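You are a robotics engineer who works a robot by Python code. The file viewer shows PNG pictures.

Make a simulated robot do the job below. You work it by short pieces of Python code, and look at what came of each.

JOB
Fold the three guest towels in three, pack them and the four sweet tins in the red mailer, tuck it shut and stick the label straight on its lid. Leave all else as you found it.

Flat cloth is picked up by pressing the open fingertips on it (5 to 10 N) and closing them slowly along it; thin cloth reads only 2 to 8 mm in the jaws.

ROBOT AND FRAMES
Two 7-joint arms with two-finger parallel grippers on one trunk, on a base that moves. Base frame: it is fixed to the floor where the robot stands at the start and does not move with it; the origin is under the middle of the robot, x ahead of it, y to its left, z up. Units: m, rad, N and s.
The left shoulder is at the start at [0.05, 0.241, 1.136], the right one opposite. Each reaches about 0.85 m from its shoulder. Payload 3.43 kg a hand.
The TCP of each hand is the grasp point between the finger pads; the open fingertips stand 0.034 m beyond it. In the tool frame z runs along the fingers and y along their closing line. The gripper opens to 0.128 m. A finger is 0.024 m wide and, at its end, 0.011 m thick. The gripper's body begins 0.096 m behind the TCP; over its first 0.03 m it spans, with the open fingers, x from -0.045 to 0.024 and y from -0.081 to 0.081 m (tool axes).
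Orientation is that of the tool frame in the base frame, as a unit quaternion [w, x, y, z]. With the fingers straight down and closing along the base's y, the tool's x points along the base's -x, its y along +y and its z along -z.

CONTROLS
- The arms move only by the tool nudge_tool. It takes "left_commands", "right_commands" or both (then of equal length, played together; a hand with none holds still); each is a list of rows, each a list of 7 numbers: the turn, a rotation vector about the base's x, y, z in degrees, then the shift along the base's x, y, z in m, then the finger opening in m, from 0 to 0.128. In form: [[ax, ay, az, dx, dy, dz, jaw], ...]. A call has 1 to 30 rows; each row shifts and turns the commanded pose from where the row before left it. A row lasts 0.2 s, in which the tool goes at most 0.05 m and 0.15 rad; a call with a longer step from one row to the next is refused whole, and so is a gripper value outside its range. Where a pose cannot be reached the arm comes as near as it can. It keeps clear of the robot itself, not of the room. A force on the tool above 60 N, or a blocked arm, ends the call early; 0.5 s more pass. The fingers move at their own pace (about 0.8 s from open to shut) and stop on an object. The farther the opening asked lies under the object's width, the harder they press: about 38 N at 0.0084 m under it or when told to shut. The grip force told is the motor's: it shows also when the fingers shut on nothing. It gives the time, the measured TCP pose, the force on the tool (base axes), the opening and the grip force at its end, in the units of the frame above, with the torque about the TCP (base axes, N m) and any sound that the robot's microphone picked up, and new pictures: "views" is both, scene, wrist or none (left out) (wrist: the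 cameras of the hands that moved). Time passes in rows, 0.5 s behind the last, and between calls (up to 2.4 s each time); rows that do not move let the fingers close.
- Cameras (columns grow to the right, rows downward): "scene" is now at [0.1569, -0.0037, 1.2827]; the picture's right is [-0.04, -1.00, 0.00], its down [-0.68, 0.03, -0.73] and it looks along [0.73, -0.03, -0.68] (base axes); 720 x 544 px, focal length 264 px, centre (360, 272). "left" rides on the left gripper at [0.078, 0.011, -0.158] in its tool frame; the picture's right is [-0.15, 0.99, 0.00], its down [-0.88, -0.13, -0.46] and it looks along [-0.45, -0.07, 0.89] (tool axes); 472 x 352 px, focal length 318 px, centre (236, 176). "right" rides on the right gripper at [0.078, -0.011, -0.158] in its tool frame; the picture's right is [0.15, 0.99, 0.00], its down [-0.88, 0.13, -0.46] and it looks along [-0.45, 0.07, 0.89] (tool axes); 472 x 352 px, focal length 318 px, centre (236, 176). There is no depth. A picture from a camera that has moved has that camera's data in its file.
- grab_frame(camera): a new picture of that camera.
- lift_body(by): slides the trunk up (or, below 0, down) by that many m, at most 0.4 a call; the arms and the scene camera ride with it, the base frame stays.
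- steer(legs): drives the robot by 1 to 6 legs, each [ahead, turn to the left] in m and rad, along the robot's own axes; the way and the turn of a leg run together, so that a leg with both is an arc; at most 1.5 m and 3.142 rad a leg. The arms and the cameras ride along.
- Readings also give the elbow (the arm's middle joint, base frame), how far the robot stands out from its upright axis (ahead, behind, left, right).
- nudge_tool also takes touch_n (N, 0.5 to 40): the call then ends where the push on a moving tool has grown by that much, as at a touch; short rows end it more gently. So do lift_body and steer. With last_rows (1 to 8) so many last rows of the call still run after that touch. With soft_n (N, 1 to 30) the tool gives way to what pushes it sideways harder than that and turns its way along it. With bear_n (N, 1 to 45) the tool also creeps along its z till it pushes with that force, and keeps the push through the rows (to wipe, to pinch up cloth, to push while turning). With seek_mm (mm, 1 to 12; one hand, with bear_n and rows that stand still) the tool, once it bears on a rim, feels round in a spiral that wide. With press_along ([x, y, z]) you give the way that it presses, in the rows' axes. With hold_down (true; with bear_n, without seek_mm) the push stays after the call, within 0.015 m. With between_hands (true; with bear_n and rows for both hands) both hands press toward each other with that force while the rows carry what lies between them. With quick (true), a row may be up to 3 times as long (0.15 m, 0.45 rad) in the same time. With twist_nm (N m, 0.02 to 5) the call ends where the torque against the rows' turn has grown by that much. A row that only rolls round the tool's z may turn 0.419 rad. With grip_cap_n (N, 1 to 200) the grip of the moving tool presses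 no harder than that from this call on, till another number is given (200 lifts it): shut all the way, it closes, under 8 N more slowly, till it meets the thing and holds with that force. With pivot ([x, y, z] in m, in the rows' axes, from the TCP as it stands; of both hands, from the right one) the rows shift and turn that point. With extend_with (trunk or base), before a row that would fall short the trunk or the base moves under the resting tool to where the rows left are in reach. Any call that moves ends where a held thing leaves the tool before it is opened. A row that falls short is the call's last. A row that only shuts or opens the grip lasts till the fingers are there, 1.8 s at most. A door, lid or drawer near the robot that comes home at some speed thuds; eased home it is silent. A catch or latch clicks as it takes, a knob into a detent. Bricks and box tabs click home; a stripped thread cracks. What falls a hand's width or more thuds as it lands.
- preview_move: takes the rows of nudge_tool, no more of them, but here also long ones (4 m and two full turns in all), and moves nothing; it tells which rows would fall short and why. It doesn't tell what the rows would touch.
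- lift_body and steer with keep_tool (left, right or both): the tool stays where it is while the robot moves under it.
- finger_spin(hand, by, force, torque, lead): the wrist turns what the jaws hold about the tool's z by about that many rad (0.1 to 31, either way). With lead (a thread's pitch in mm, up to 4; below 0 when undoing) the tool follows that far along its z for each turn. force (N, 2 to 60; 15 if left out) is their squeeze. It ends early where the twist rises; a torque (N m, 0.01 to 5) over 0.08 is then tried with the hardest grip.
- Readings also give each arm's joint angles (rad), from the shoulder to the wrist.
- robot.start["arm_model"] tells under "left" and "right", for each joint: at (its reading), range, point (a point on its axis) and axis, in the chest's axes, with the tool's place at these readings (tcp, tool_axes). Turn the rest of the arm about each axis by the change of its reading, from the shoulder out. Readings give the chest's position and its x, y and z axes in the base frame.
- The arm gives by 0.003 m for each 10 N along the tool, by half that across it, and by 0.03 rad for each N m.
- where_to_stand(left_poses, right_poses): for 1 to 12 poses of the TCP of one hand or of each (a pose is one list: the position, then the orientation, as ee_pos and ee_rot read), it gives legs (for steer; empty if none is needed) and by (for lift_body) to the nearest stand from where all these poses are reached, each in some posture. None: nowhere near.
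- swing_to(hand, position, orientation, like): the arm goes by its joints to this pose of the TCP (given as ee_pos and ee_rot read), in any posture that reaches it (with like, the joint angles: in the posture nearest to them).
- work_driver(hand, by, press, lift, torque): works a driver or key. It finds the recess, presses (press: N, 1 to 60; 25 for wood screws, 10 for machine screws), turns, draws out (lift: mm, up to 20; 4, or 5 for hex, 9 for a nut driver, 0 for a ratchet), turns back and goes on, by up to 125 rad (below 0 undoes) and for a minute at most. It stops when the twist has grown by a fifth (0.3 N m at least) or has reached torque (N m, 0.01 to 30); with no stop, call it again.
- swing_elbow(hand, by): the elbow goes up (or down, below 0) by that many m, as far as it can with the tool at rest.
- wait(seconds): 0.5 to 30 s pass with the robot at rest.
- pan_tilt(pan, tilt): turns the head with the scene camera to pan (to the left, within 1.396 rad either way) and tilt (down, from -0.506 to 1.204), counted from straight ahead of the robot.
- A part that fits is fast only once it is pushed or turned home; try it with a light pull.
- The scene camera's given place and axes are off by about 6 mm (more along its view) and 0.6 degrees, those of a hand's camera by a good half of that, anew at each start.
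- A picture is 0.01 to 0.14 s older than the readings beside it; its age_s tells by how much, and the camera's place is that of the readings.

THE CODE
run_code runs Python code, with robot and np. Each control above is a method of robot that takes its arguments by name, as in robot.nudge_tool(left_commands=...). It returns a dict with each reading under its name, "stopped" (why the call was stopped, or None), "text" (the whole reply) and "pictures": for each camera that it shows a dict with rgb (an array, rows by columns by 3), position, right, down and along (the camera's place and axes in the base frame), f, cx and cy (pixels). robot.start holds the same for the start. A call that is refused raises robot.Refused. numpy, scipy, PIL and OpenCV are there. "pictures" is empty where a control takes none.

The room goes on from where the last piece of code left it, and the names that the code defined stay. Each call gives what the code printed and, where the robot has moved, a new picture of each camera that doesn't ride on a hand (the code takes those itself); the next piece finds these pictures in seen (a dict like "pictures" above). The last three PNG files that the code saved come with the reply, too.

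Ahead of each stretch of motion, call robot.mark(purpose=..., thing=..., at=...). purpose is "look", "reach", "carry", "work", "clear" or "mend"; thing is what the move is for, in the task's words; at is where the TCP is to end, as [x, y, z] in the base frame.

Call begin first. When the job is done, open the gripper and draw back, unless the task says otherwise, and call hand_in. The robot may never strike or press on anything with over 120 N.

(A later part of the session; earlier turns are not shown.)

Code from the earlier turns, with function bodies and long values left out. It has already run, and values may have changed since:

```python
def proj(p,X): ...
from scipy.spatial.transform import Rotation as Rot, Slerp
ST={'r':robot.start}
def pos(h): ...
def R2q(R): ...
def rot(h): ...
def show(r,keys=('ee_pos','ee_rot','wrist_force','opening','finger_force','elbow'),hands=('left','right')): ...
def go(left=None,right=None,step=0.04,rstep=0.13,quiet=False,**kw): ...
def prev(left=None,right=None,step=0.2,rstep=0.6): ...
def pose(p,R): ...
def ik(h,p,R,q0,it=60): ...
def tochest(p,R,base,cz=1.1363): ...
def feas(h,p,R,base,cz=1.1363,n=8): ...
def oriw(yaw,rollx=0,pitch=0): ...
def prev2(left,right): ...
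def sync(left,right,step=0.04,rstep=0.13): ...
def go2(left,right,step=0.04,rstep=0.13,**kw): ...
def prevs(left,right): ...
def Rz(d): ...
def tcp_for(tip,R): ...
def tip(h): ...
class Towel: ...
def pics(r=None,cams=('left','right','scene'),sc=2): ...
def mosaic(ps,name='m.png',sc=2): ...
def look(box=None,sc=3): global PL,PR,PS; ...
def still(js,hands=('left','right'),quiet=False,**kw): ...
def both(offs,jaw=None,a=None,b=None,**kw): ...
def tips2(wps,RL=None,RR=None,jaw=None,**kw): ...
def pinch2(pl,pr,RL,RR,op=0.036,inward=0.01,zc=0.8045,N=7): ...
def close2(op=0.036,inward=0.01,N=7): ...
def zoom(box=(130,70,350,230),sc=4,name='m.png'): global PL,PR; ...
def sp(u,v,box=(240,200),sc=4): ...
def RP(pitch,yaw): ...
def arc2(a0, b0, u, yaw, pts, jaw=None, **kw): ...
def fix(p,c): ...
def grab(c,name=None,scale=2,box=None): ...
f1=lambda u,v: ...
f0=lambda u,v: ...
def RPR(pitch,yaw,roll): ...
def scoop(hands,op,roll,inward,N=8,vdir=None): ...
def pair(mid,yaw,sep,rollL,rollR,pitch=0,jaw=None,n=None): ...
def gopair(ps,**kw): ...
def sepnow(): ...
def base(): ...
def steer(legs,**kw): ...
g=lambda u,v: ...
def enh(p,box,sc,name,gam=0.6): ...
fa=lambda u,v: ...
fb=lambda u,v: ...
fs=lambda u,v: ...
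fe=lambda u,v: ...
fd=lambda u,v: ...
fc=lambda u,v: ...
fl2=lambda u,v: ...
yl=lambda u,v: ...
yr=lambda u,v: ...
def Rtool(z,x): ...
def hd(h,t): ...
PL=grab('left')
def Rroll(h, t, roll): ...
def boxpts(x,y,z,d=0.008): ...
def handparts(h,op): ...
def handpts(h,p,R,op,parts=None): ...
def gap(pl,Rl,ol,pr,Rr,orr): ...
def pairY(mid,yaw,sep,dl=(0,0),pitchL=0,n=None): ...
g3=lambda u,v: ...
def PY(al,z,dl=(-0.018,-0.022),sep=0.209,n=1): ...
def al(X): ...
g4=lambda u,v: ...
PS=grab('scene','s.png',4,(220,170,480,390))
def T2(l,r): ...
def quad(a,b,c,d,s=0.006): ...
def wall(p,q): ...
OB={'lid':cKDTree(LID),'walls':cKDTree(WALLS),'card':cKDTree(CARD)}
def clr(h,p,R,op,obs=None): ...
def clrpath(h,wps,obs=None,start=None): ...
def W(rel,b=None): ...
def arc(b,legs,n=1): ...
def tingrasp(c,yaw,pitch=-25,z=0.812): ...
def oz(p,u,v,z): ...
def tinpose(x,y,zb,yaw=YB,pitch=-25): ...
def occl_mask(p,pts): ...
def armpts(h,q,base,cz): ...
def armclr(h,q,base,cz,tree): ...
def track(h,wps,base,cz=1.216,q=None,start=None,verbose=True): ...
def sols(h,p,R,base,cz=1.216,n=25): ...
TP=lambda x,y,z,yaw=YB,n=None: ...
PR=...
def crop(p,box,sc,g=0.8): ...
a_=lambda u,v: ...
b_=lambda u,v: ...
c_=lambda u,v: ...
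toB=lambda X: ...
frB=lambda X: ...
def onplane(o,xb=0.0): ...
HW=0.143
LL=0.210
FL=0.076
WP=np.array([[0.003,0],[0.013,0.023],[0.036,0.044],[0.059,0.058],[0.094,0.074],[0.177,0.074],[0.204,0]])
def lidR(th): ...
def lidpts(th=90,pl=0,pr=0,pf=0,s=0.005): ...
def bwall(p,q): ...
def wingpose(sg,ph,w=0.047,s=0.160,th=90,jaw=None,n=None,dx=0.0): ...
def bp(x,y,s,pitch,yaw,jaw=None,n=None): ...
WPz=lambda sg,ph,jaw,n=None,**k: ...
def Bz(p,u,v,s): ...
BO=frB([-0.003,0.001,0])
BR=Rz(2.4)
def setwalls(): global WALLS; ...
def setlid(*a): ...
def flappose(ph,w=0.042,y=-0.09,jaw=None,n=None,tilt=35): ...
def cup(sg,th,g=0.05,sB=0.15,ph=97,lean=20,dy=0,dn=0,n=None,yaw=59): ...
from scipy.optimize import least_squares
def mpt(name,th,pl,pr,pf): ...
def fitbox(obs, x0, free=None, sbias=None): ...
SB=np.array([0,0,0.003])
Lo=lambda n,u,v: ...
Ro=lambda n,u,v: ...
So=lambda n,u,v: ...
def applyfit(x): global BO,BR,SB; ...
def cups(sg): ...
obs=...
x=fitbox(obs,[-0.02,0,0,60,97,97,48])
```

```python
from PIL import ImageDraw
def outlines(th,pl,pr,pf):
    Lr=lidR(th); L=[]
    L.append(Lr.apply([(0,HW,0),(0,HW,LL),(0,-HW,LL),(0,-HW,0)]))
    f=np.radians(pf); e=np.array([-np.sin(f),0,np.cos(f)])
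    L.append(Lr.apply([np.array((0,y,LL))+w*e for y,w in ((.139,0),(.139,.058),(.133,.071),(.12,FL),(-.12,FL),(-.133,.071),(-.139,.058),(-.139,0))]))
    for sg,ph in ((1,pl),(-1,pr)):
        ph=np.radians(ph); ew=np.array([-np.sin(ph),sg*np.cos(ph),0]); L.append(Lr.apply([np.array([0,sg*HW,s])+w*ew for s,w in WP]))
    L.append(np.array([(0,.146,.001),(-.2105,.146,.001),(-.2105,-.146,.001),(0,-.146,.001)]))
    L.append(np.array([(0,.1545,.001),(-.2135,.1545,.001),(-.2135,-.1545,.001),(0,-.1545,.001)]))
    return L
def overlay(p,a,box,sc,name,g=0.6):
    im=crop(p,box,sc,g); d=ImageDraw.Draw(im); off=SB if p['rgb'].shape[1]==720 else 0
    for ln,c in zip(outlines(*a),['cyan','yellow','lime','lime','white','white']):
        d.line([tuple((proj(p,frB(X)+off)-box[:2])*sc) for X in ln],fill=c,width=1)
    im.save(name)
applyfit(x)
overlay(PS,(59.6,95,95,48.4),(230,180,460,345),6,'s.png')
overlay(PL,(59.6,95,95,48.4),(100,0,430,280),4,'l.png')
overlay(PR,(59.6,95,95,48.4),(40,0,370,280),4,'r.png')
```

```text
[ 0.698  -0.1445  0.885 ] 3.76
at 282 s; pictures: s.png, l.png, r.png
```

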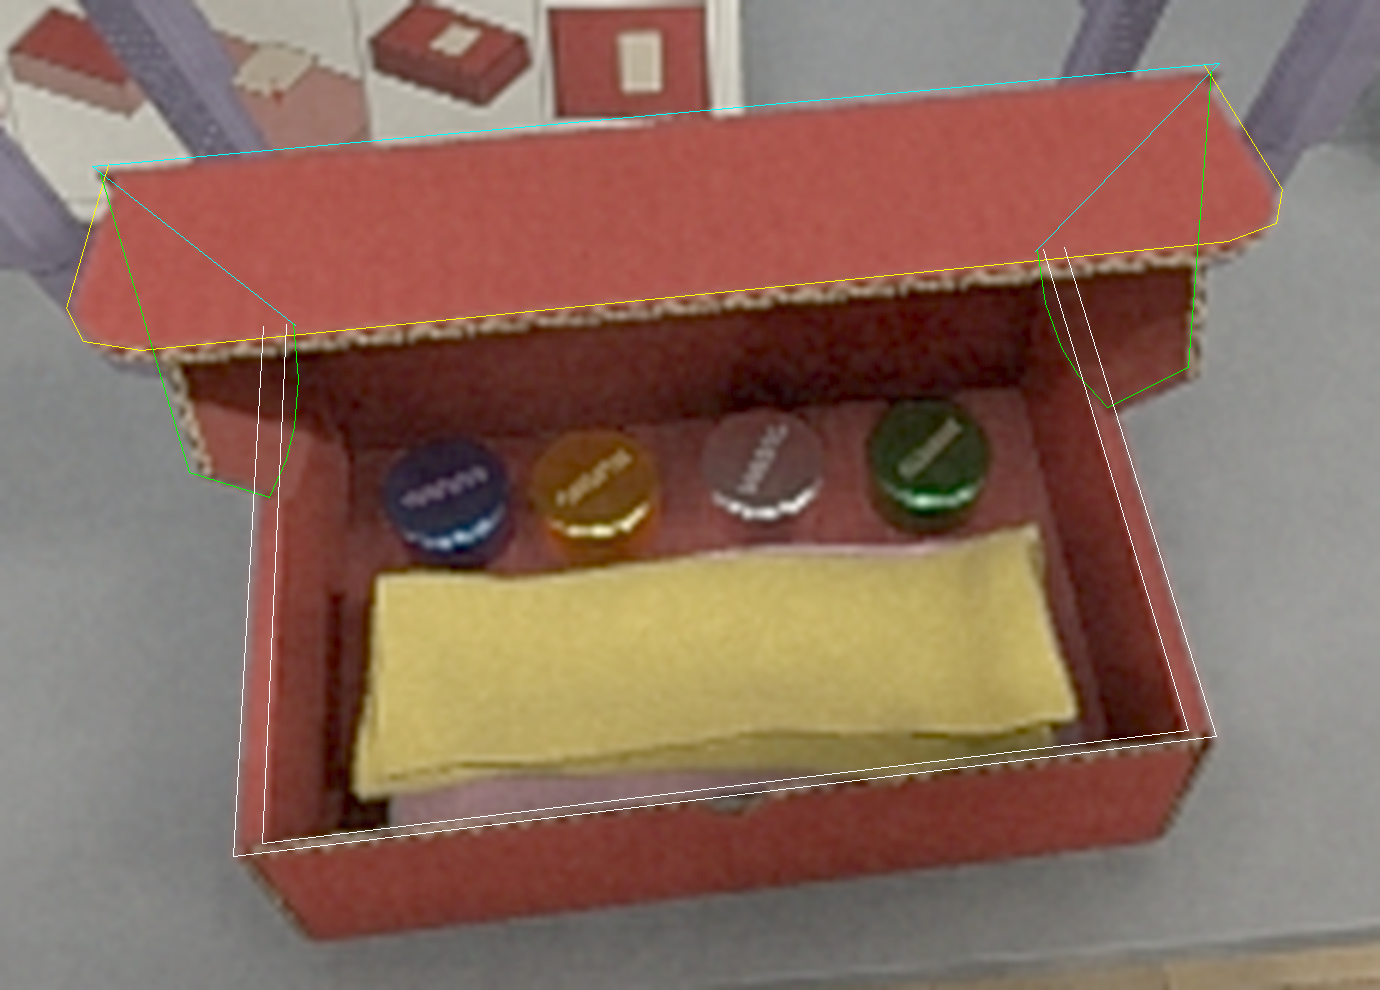

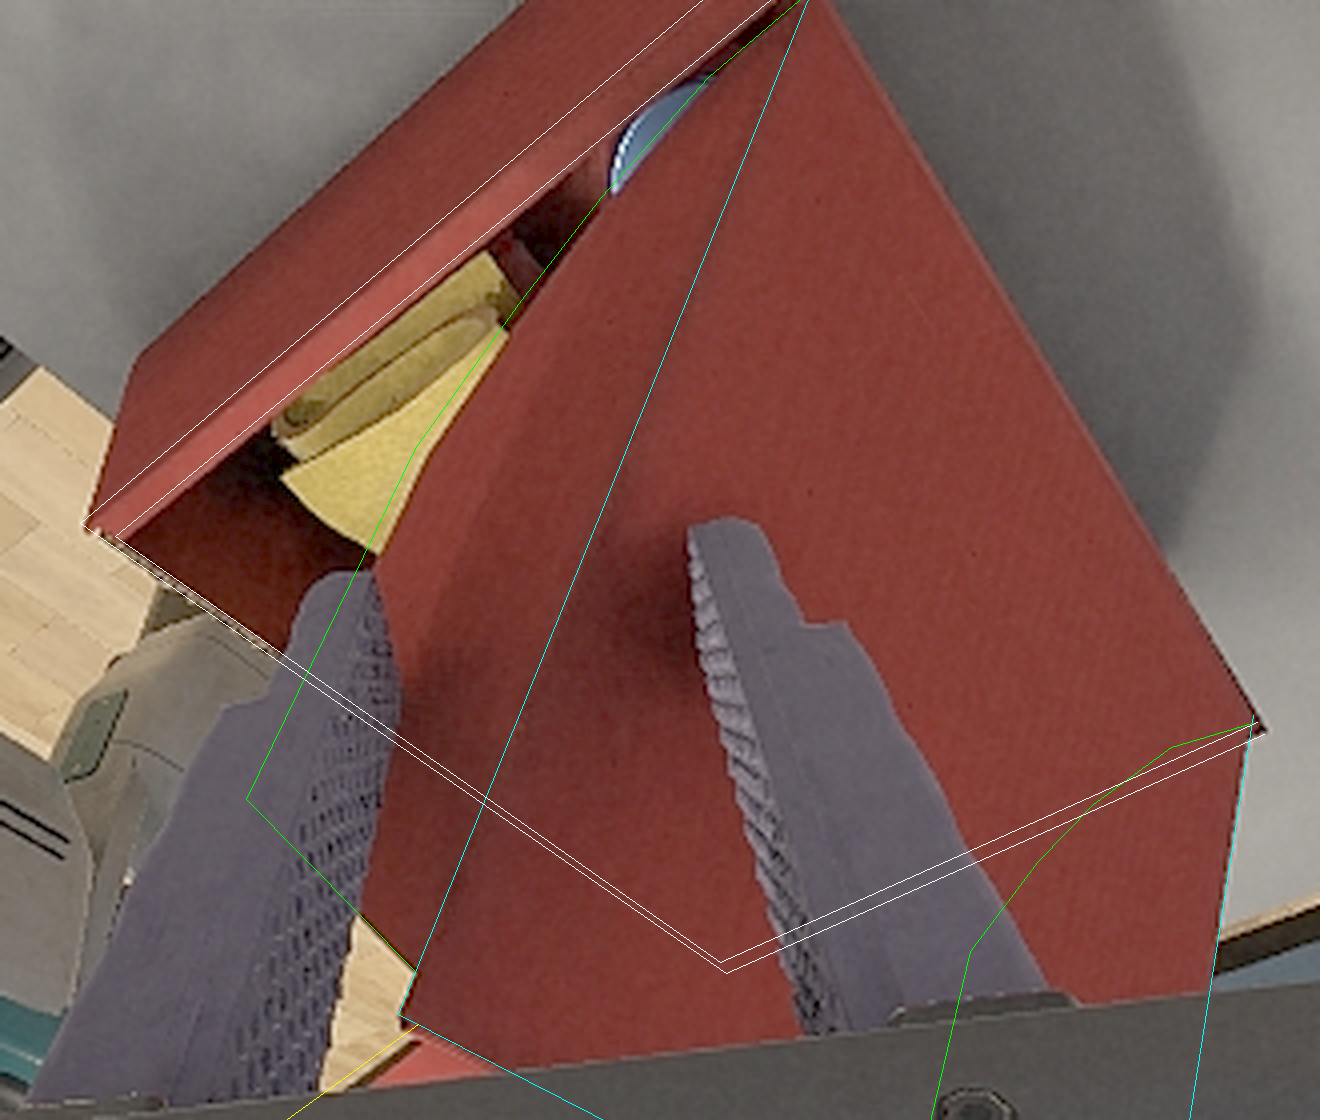

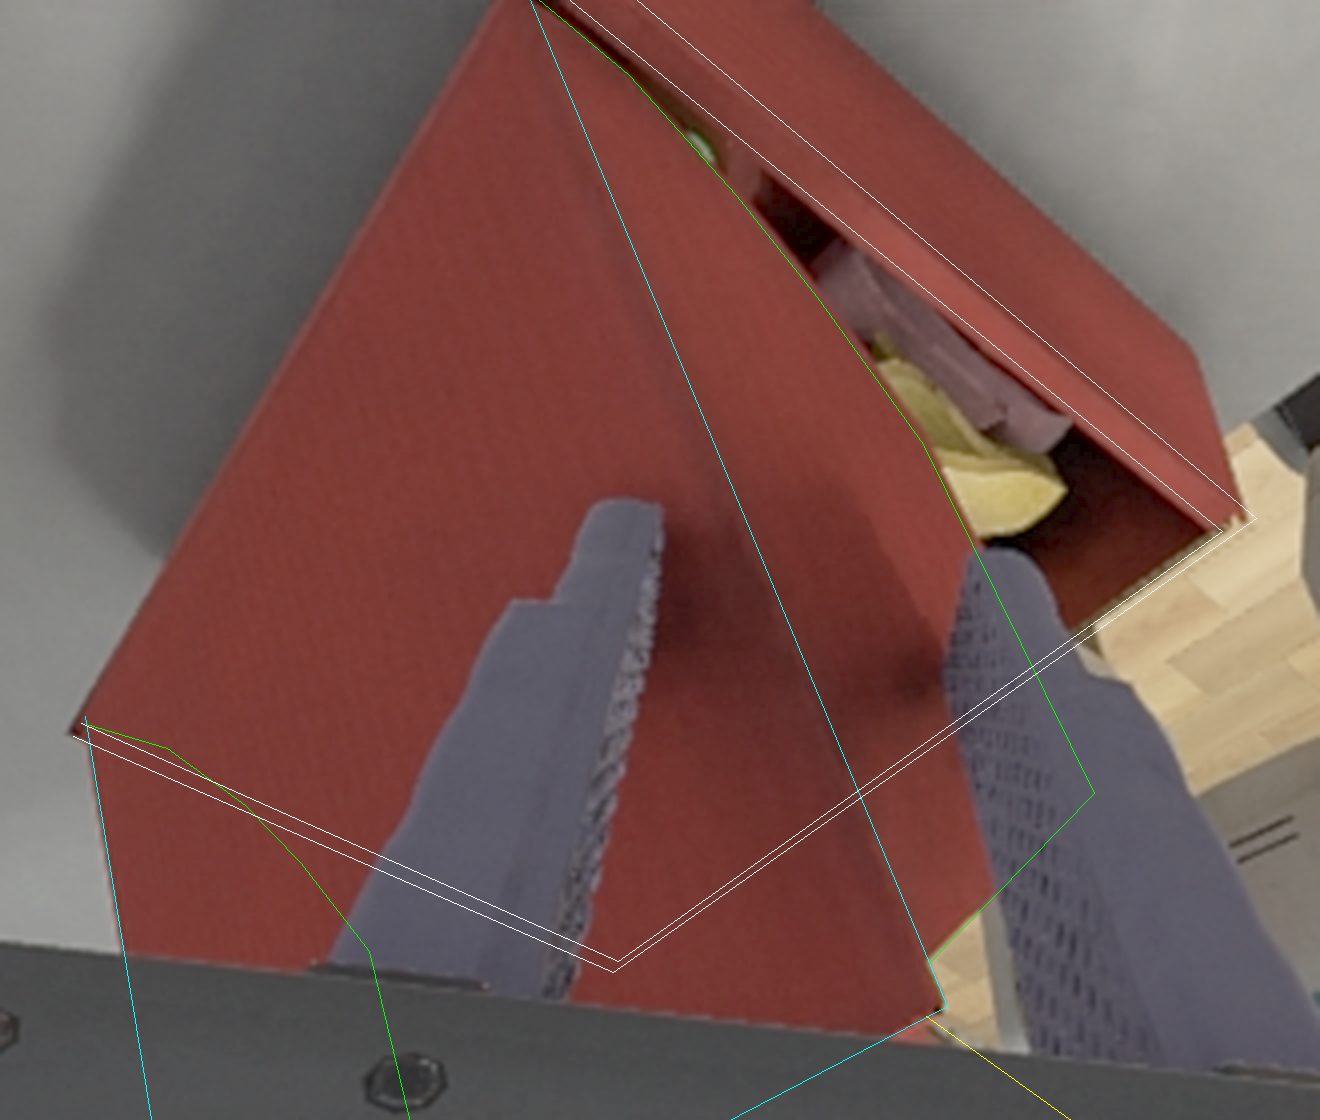

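```python
seq=[(53,0.127),(46,0.122),(39,0.119),(33,0.117),(28,0.116),(24,0.115)]
r=go2([cup(1,th,sB=s,n=1,ph=96) for th,s in seq],[cup(-1,th,sB=s,n=1,ph=98) for th,s in seq])
look()
overlay(PS,(24,91,91,48.4),(230,180,460,345),6,'s.png')
overlay(PL,(24,91,91,48.4),(60,0,450,280),3,'l.png')
overlay(PR,(24,91,91,48.4),(20,0,410,280),3,'r.png')
```

```text
t 283.2 stopped: None
  left {'ee_pos': [0.5742, -0.0027, 0.9644], 'ee_rot': [0.09, 0.843, 0.51, -0.146], 'wrist_force': [-2.7, 1.8, 6.0], 'opening': 0.0502, 'finger_force': 1.6, 'elbow': [0.428, 0.277, 1.3]}
  right {'ee_pos': [0.5946, -0.3008, 0.9638], 'ee_rot': [-0.082, 0.873, -0.456, -0.154], 'wrist_force': [-0.8, -1.1, 0.8], 'opening': 0.0485, 'finger_force': 0.4, 'elbow': [0.427, -0.574, 1.142]}
  | left joints allow a turn about the tool's z of: [4.887, -1.396]
  | right joints allow a turn about the tool's z of: [1.047, -4.712]
  | stops so far: 1
at 283 s; pictures: scene, s.png, l.png, r.png
```

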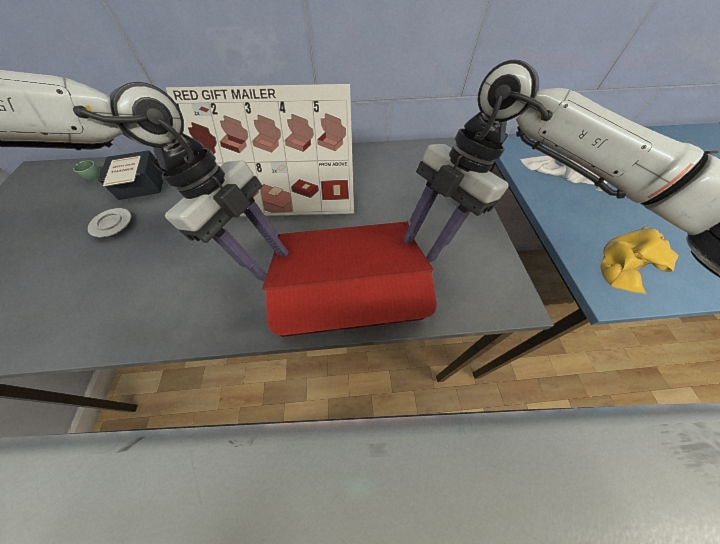

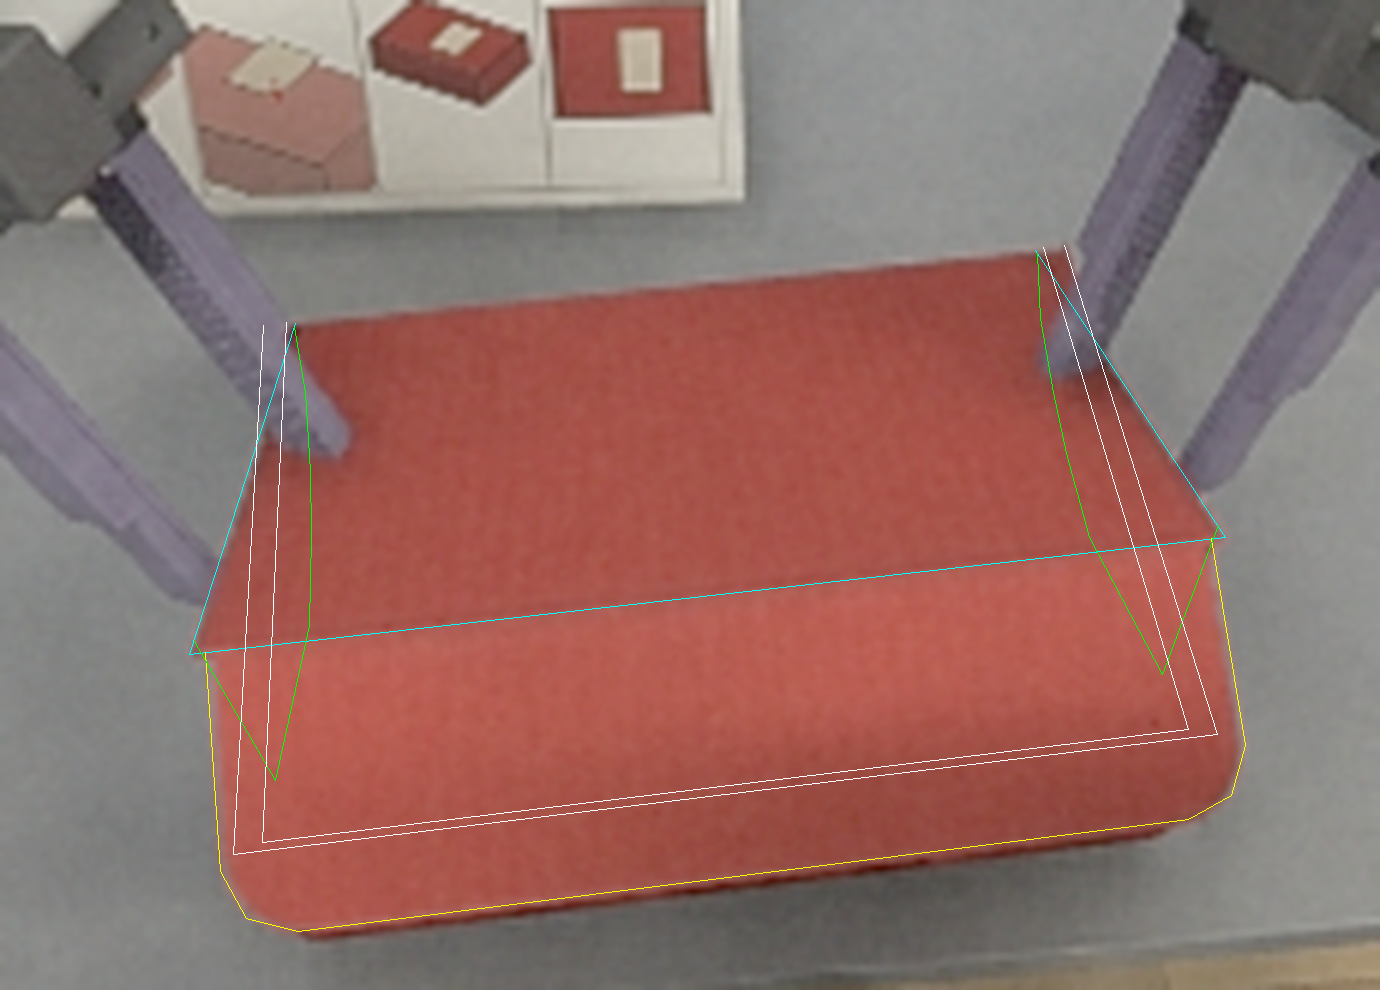

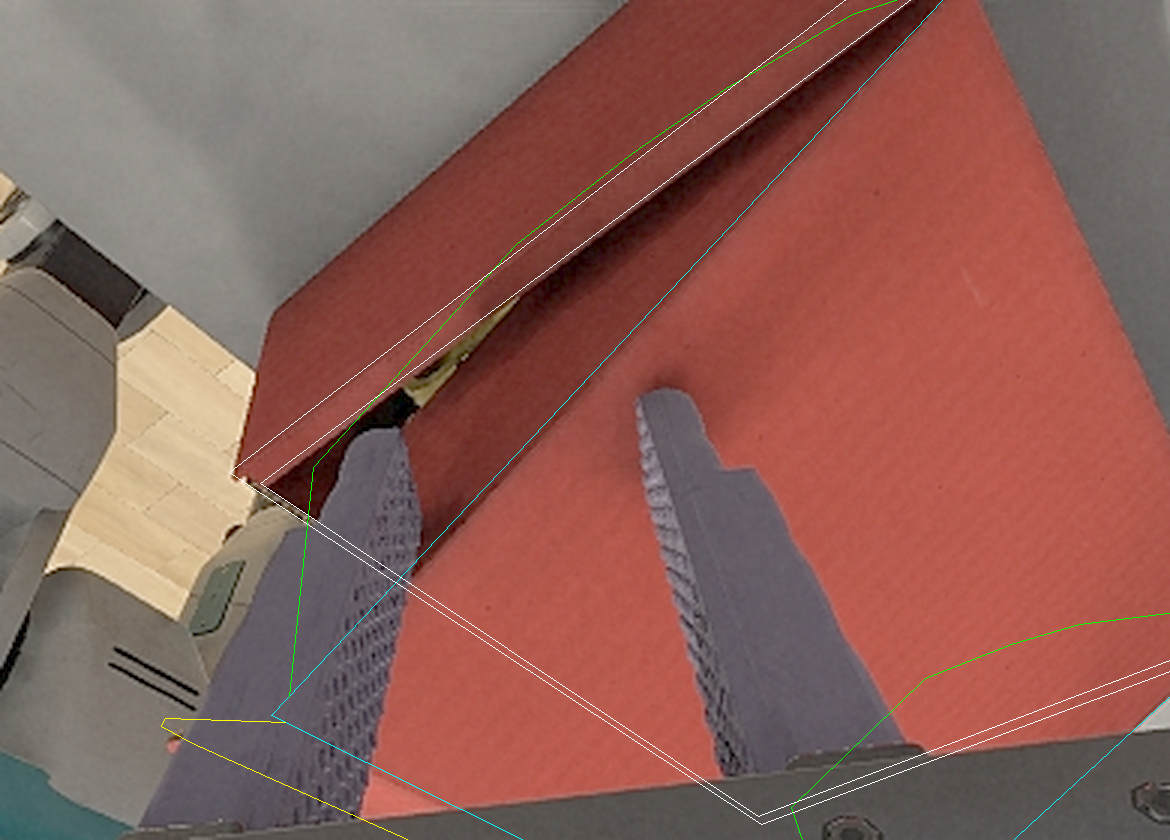

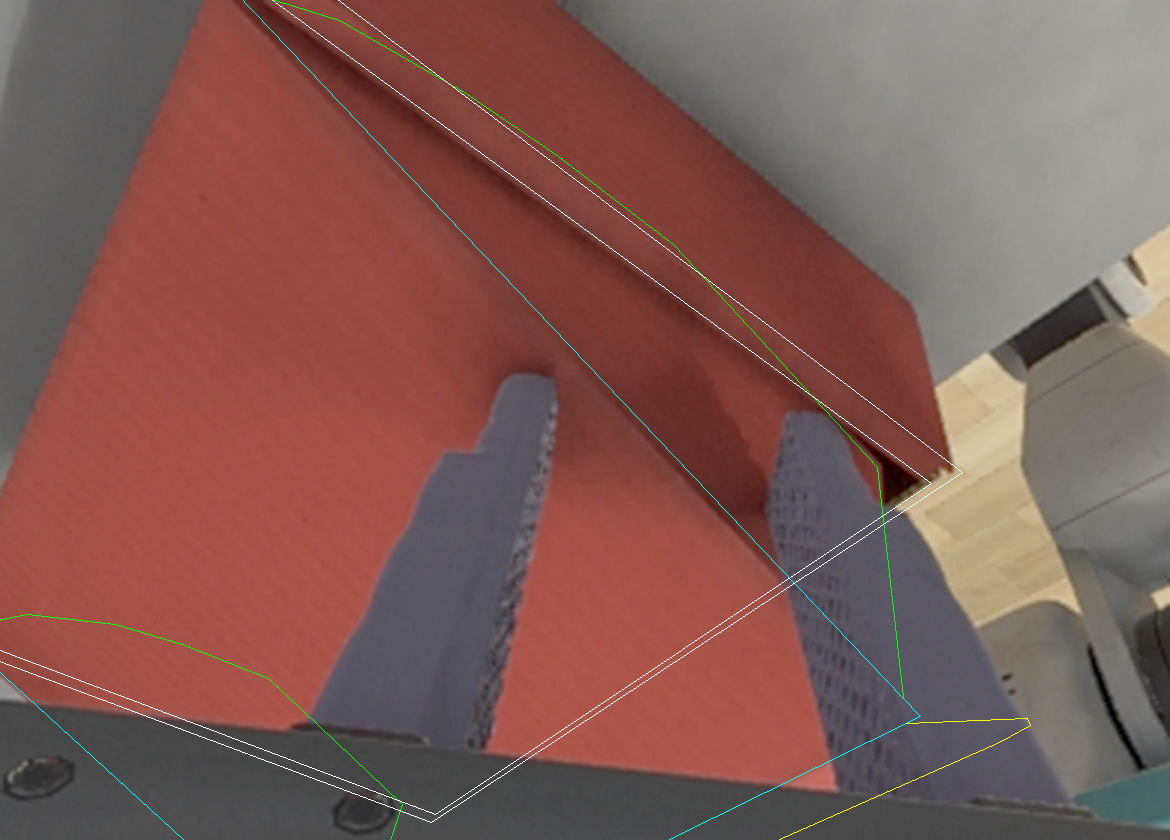

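```python
K9=(PL,PR,PS)
def overlay2(p,aa,box,sc,name,g=0.6,idx=(2,3)):
    im=crop(p,box,sc,g); d=ImageDraw.Draw(im); off=SB if p['rgb'].shape[1]==720 else 0
    for a,c in zip(aa,['lime','cyan','yellow','magenta']):
        for i in idx: d.line([tuple((proj(p,frB(X)+off)-box[:2])*sc) for X in outlines(*a)[i]],fill=c,width=1)
    im.save(name)
overlay2(PL,[(24,p_,91,48) for p_ in (95,105,115,125)],(130,60,290,200),7,'l.png',idx=(2,))
def push(th,ph,w=0.062,y=0.03,off=0.0,pitch=-8,yaw=-90,n=None,jaw=0.0,dz=0):
    # rear edge of the shut fingertips on the flap's outer face
    a=np.radians(th-ph); t=np.radians(th); ef=np.array([-np.cos(a),0,np.sin(a)]); nf=np.array([np.sin(a),0,np.cos(a)])
    c=np.array([-LL*np.cos(t),y,LL*np.sin(t)+dz])+w*ef+(0.0015+off)*nf
    Rb=Rot.from_euler('y',pitch,degrees=True)*RP(0,yaw)
    cs_=Rb.apply([[x,y_,0] for x in (-.012,.012) for y_ in (-.011-jaw/2,.011+jaw/2)]); d=(cs_@nf); k=cs_[d<d.min()+1e-4].mean(0); k[1]=0
    R=BR*Rb; return (tcp_for(frB(c-k),R),R,jaw,n)
for ph in (48,75,104):
    T=setlid(24,91,91,ph); f=push(24,ph); print(ph,toB(f[0]).round(3),clr('right',f[0],f[1],0.0,{**T,'walls':OB['walls']}),round(gap(pos('left'),rot('left'),0.05,f[0],f[1],0),3))
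```

```text
48 [-0.265  0.03   0.094] {'lid': (0.054, 'f-'), 'flap': (0.002, 'f-'), 'wl': (0.118, 'f-'), 'wr': (0.172, 'f-'), 'walls': (0.07, 'f-')} 0.123
75 [-0.248  0.03   0.07 ] {'lid': (0.037, 'f-'), 'flap': (0.002, 'f-'), 'wl': (0.109, 'f-'), 'wr': (0.166, 'f-'), 'walls': (0.042, 'f-')} 0.114
104 [-0.22   0.03   0.057] {'lid': (0.012, 'f-'), 'flap': (0.002, 'f-'), 'wl': (0.101, 'f-'), 'wr': (0.149, 'cam'), 'walls': (0.022, 'f+')} 0.101
at 283 s; pictures: l.png
```

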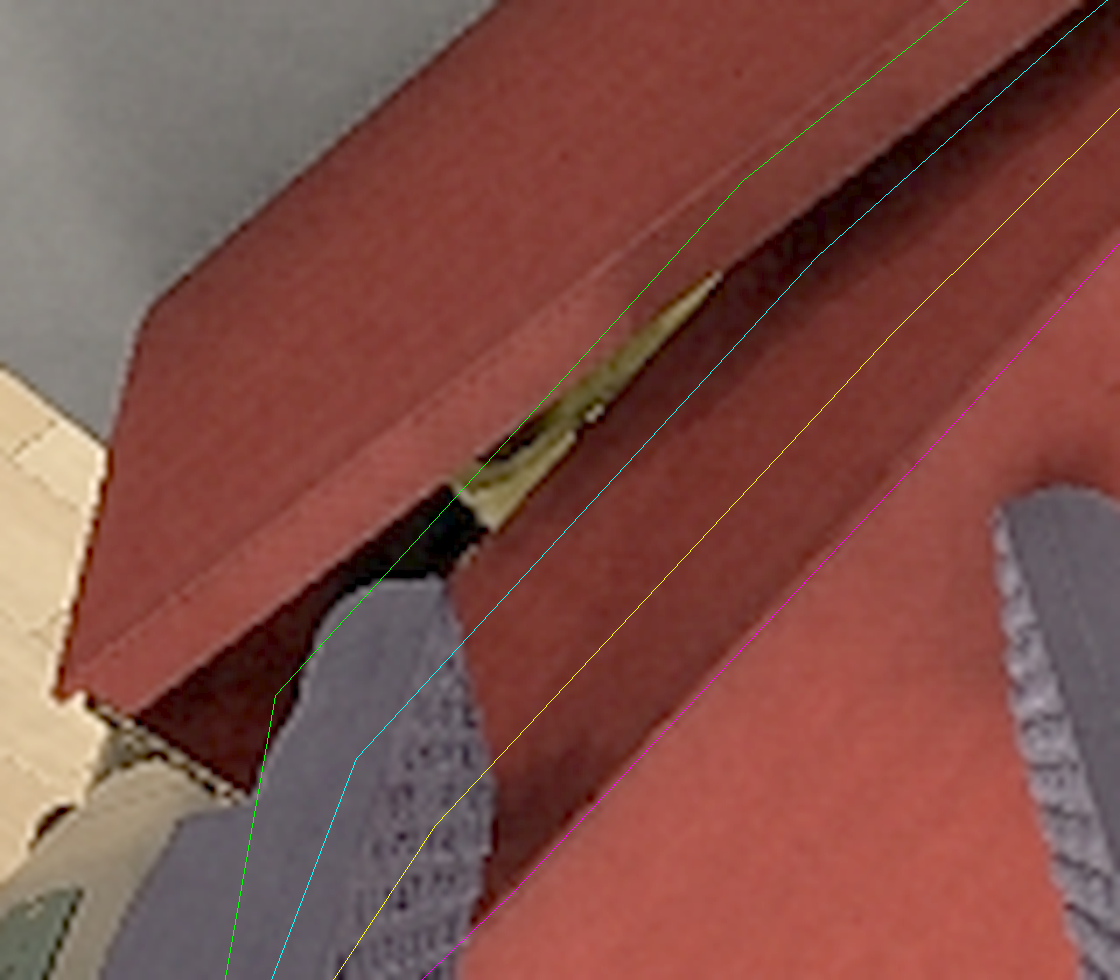

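```python
def press(th,s=0.09,y=0.02,off=0.0,jaw=0.0,n=None,Rb=RP(20,59)):
    t=np.radians(th); nl=np.array([np.sin(t),0,np.cos(t)]); c=np.array([-s*np.cos(t),y,s*np.sin(t)])+(0.0015+off)*nl
    cs_=Rb.apply([[x,y_,0] for x in (-.012,.012) for y_ in (-.009-jaw/2,.009+jaw/2)]); k=cs_[np.argmin(cs_@nl)]
    k=np.array([0,0,(k@nl)/nl[2]])
    R=BR*Rb; return (tcp_for(frB(c-k),R),R,jaw,n)
p0=pos('left')
wl=[(p0+BR.apply([0.004,0.004,0.014]),None,0.046,1),(p0+BR.apply([0.012,-0.004,0.03]),None,0.02,1),press(24,y=0.06,off=0.02,n=2),press(24,off=0.006,n=1),press(24,n=1)]
T=setlid(24,91,91,48); print(clrpath('left',[(w[0],w[1] or rot('left'),w[2]) for w in wl[1:4]],T,start=(wl[0][0],rot('left'),0.046)))
robot.mark(purpose='reach',thing="lid of the red mailer",at=[float(v) for v in wl[-1][0].round(3)])
r=go(left=wl); show(r,hands=('right',),keys=('wrist_force',))
look()
overlay(PS,(24,91,91,48.4),(230,180,460,345),6,'s.png')
overlay(PL,(24,91,91,48.4),(0,0,472,280),3,'l.png')
overlay(PR,(24,91,91,48.4),(20,0,410,280),3,'r.png')
```

```text
{'lid': (0.007, 'f-'), 'flap': (0.06, 'f-'), 'wl': (0.019, 'f-'), 'wr': (0.149, 'f+')}
t 284.7 stopped: None
  left {'ee_pos': [0.6235, -0.1174, 0.9614], 'ee_rot': [0.081, 0.84, 0.516, -0.15], 'wrist_force': [1.2, 7.7, 6.0], 'opening': 0.0, 'finger_force': 28.5, 'elbow': [0.486, 0.171, 1.287]}
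  | left joints allow a turn about the tool's z of: [5.061, -1.396]
  | stops so far: 1
t 284.7 stopped: None
  right {'wrist_force': [-1.5, -5.0, -1.8]}
  | left joints allow a turn about the tool's z of: [5.061, -1.396]
  | stops so far: 1
at 285 s; pictures: scene, s.png, l.png, r.png
```

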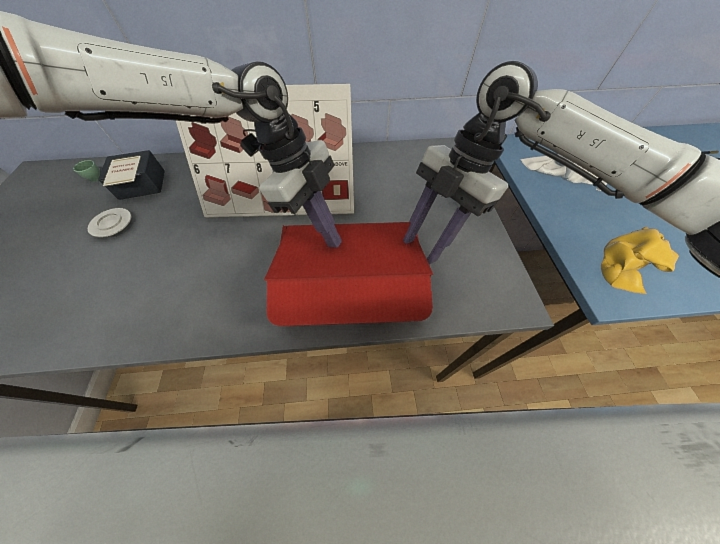

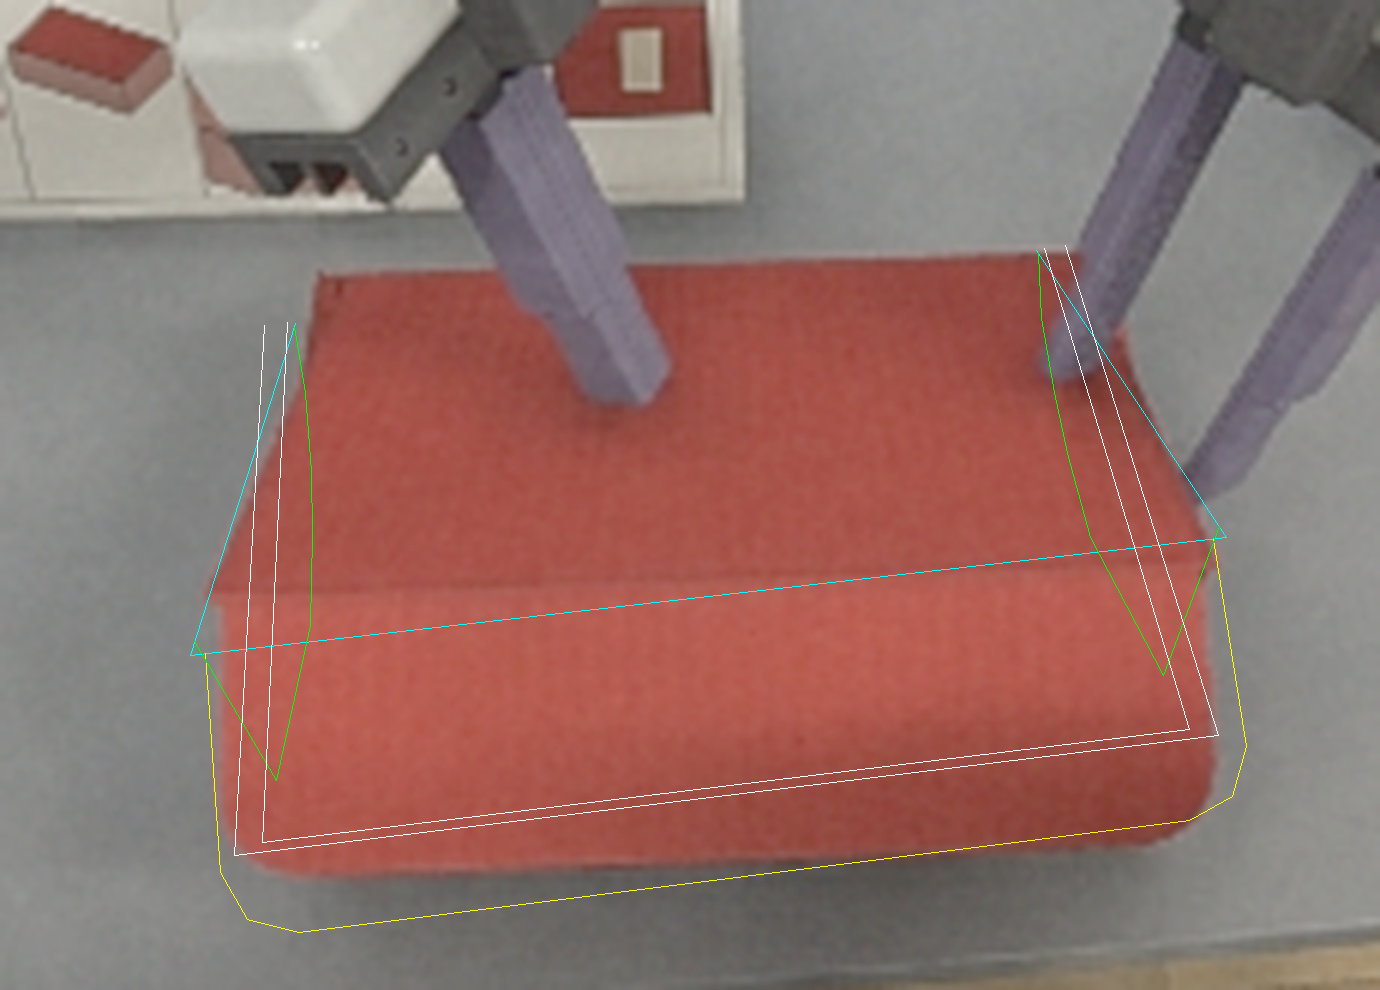

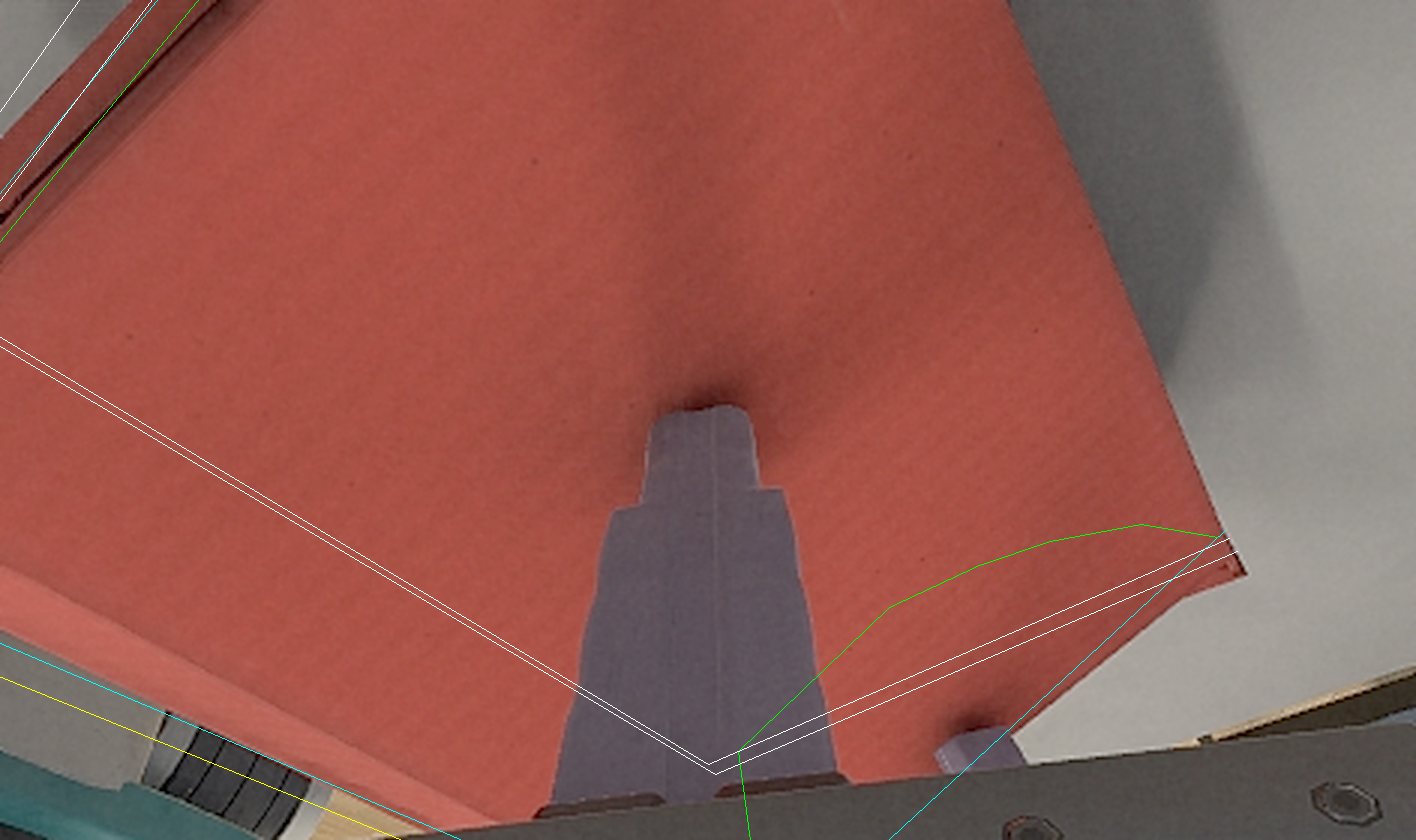

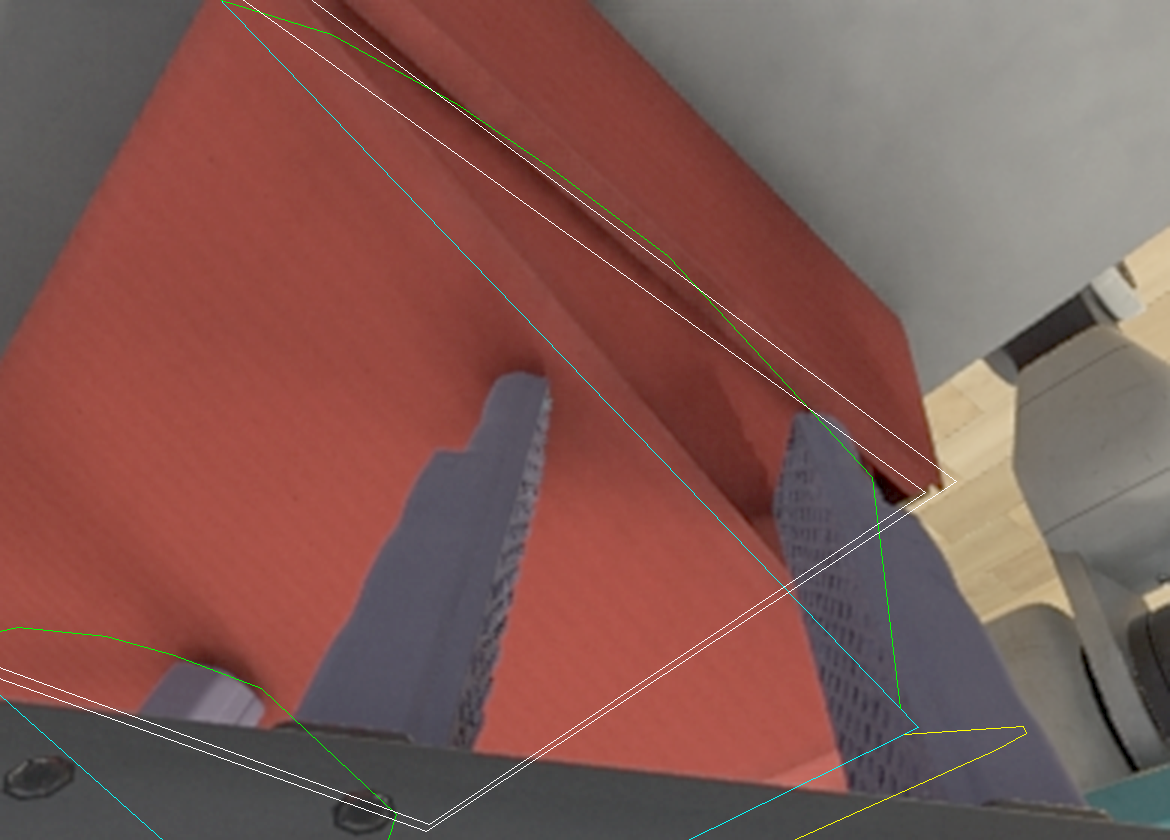

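```python
S6=lambda n,u,v:(PS,n,230+u/6,180+v/6)
obs=[S6('rimBL',318,272),S6('topL',208,596),S6('topR',1217,558),S6('flapL',305,876),S6('flapR',1135,846),(PL,'rimBR',1246/3,574/3),(PR,'rimFR',20+943/3,488/3)]
x=fitbox(obs,[0.008,-0.005,-4,24,91,91,48.4],free=[0,1,2,3,6]); applyfit(x); TH=x[3]
overlay(PS,(TH,91,91,x[6]),(230,180,460,345),6,'s.png')
overlay(PL,(TH,91,91,x[6]),(0,0,472,280),3,'l.png')
overlay(PR,(TH,91,91,x[6]),(20,0,410,280),3,'r.png')
print(toB(tip('left')).round(4),toB(tip('right')).round(4),ST['r']['right_opening'])
```

```text
fit [ 0.012  -0.0158 -5.1445 21.4098 91.     91.     53.2524  0.001   0.0021  0.0026] 
res [[-1.2, -0.8], [-1.1, 1.1], [-0.3, 1.4], [-0.9, -0.8], [0.5, -1.4], [1.5, 0.5], [1.4, 0.7]]
[ 0.7111 -0.1594  0.885 ] -1.38
[-0.094   0.0299  0.0444] [-0.1193 -0.1363  0.0444] 0.0515
at 285 s; pictures: s.png, l.png, r.png
```

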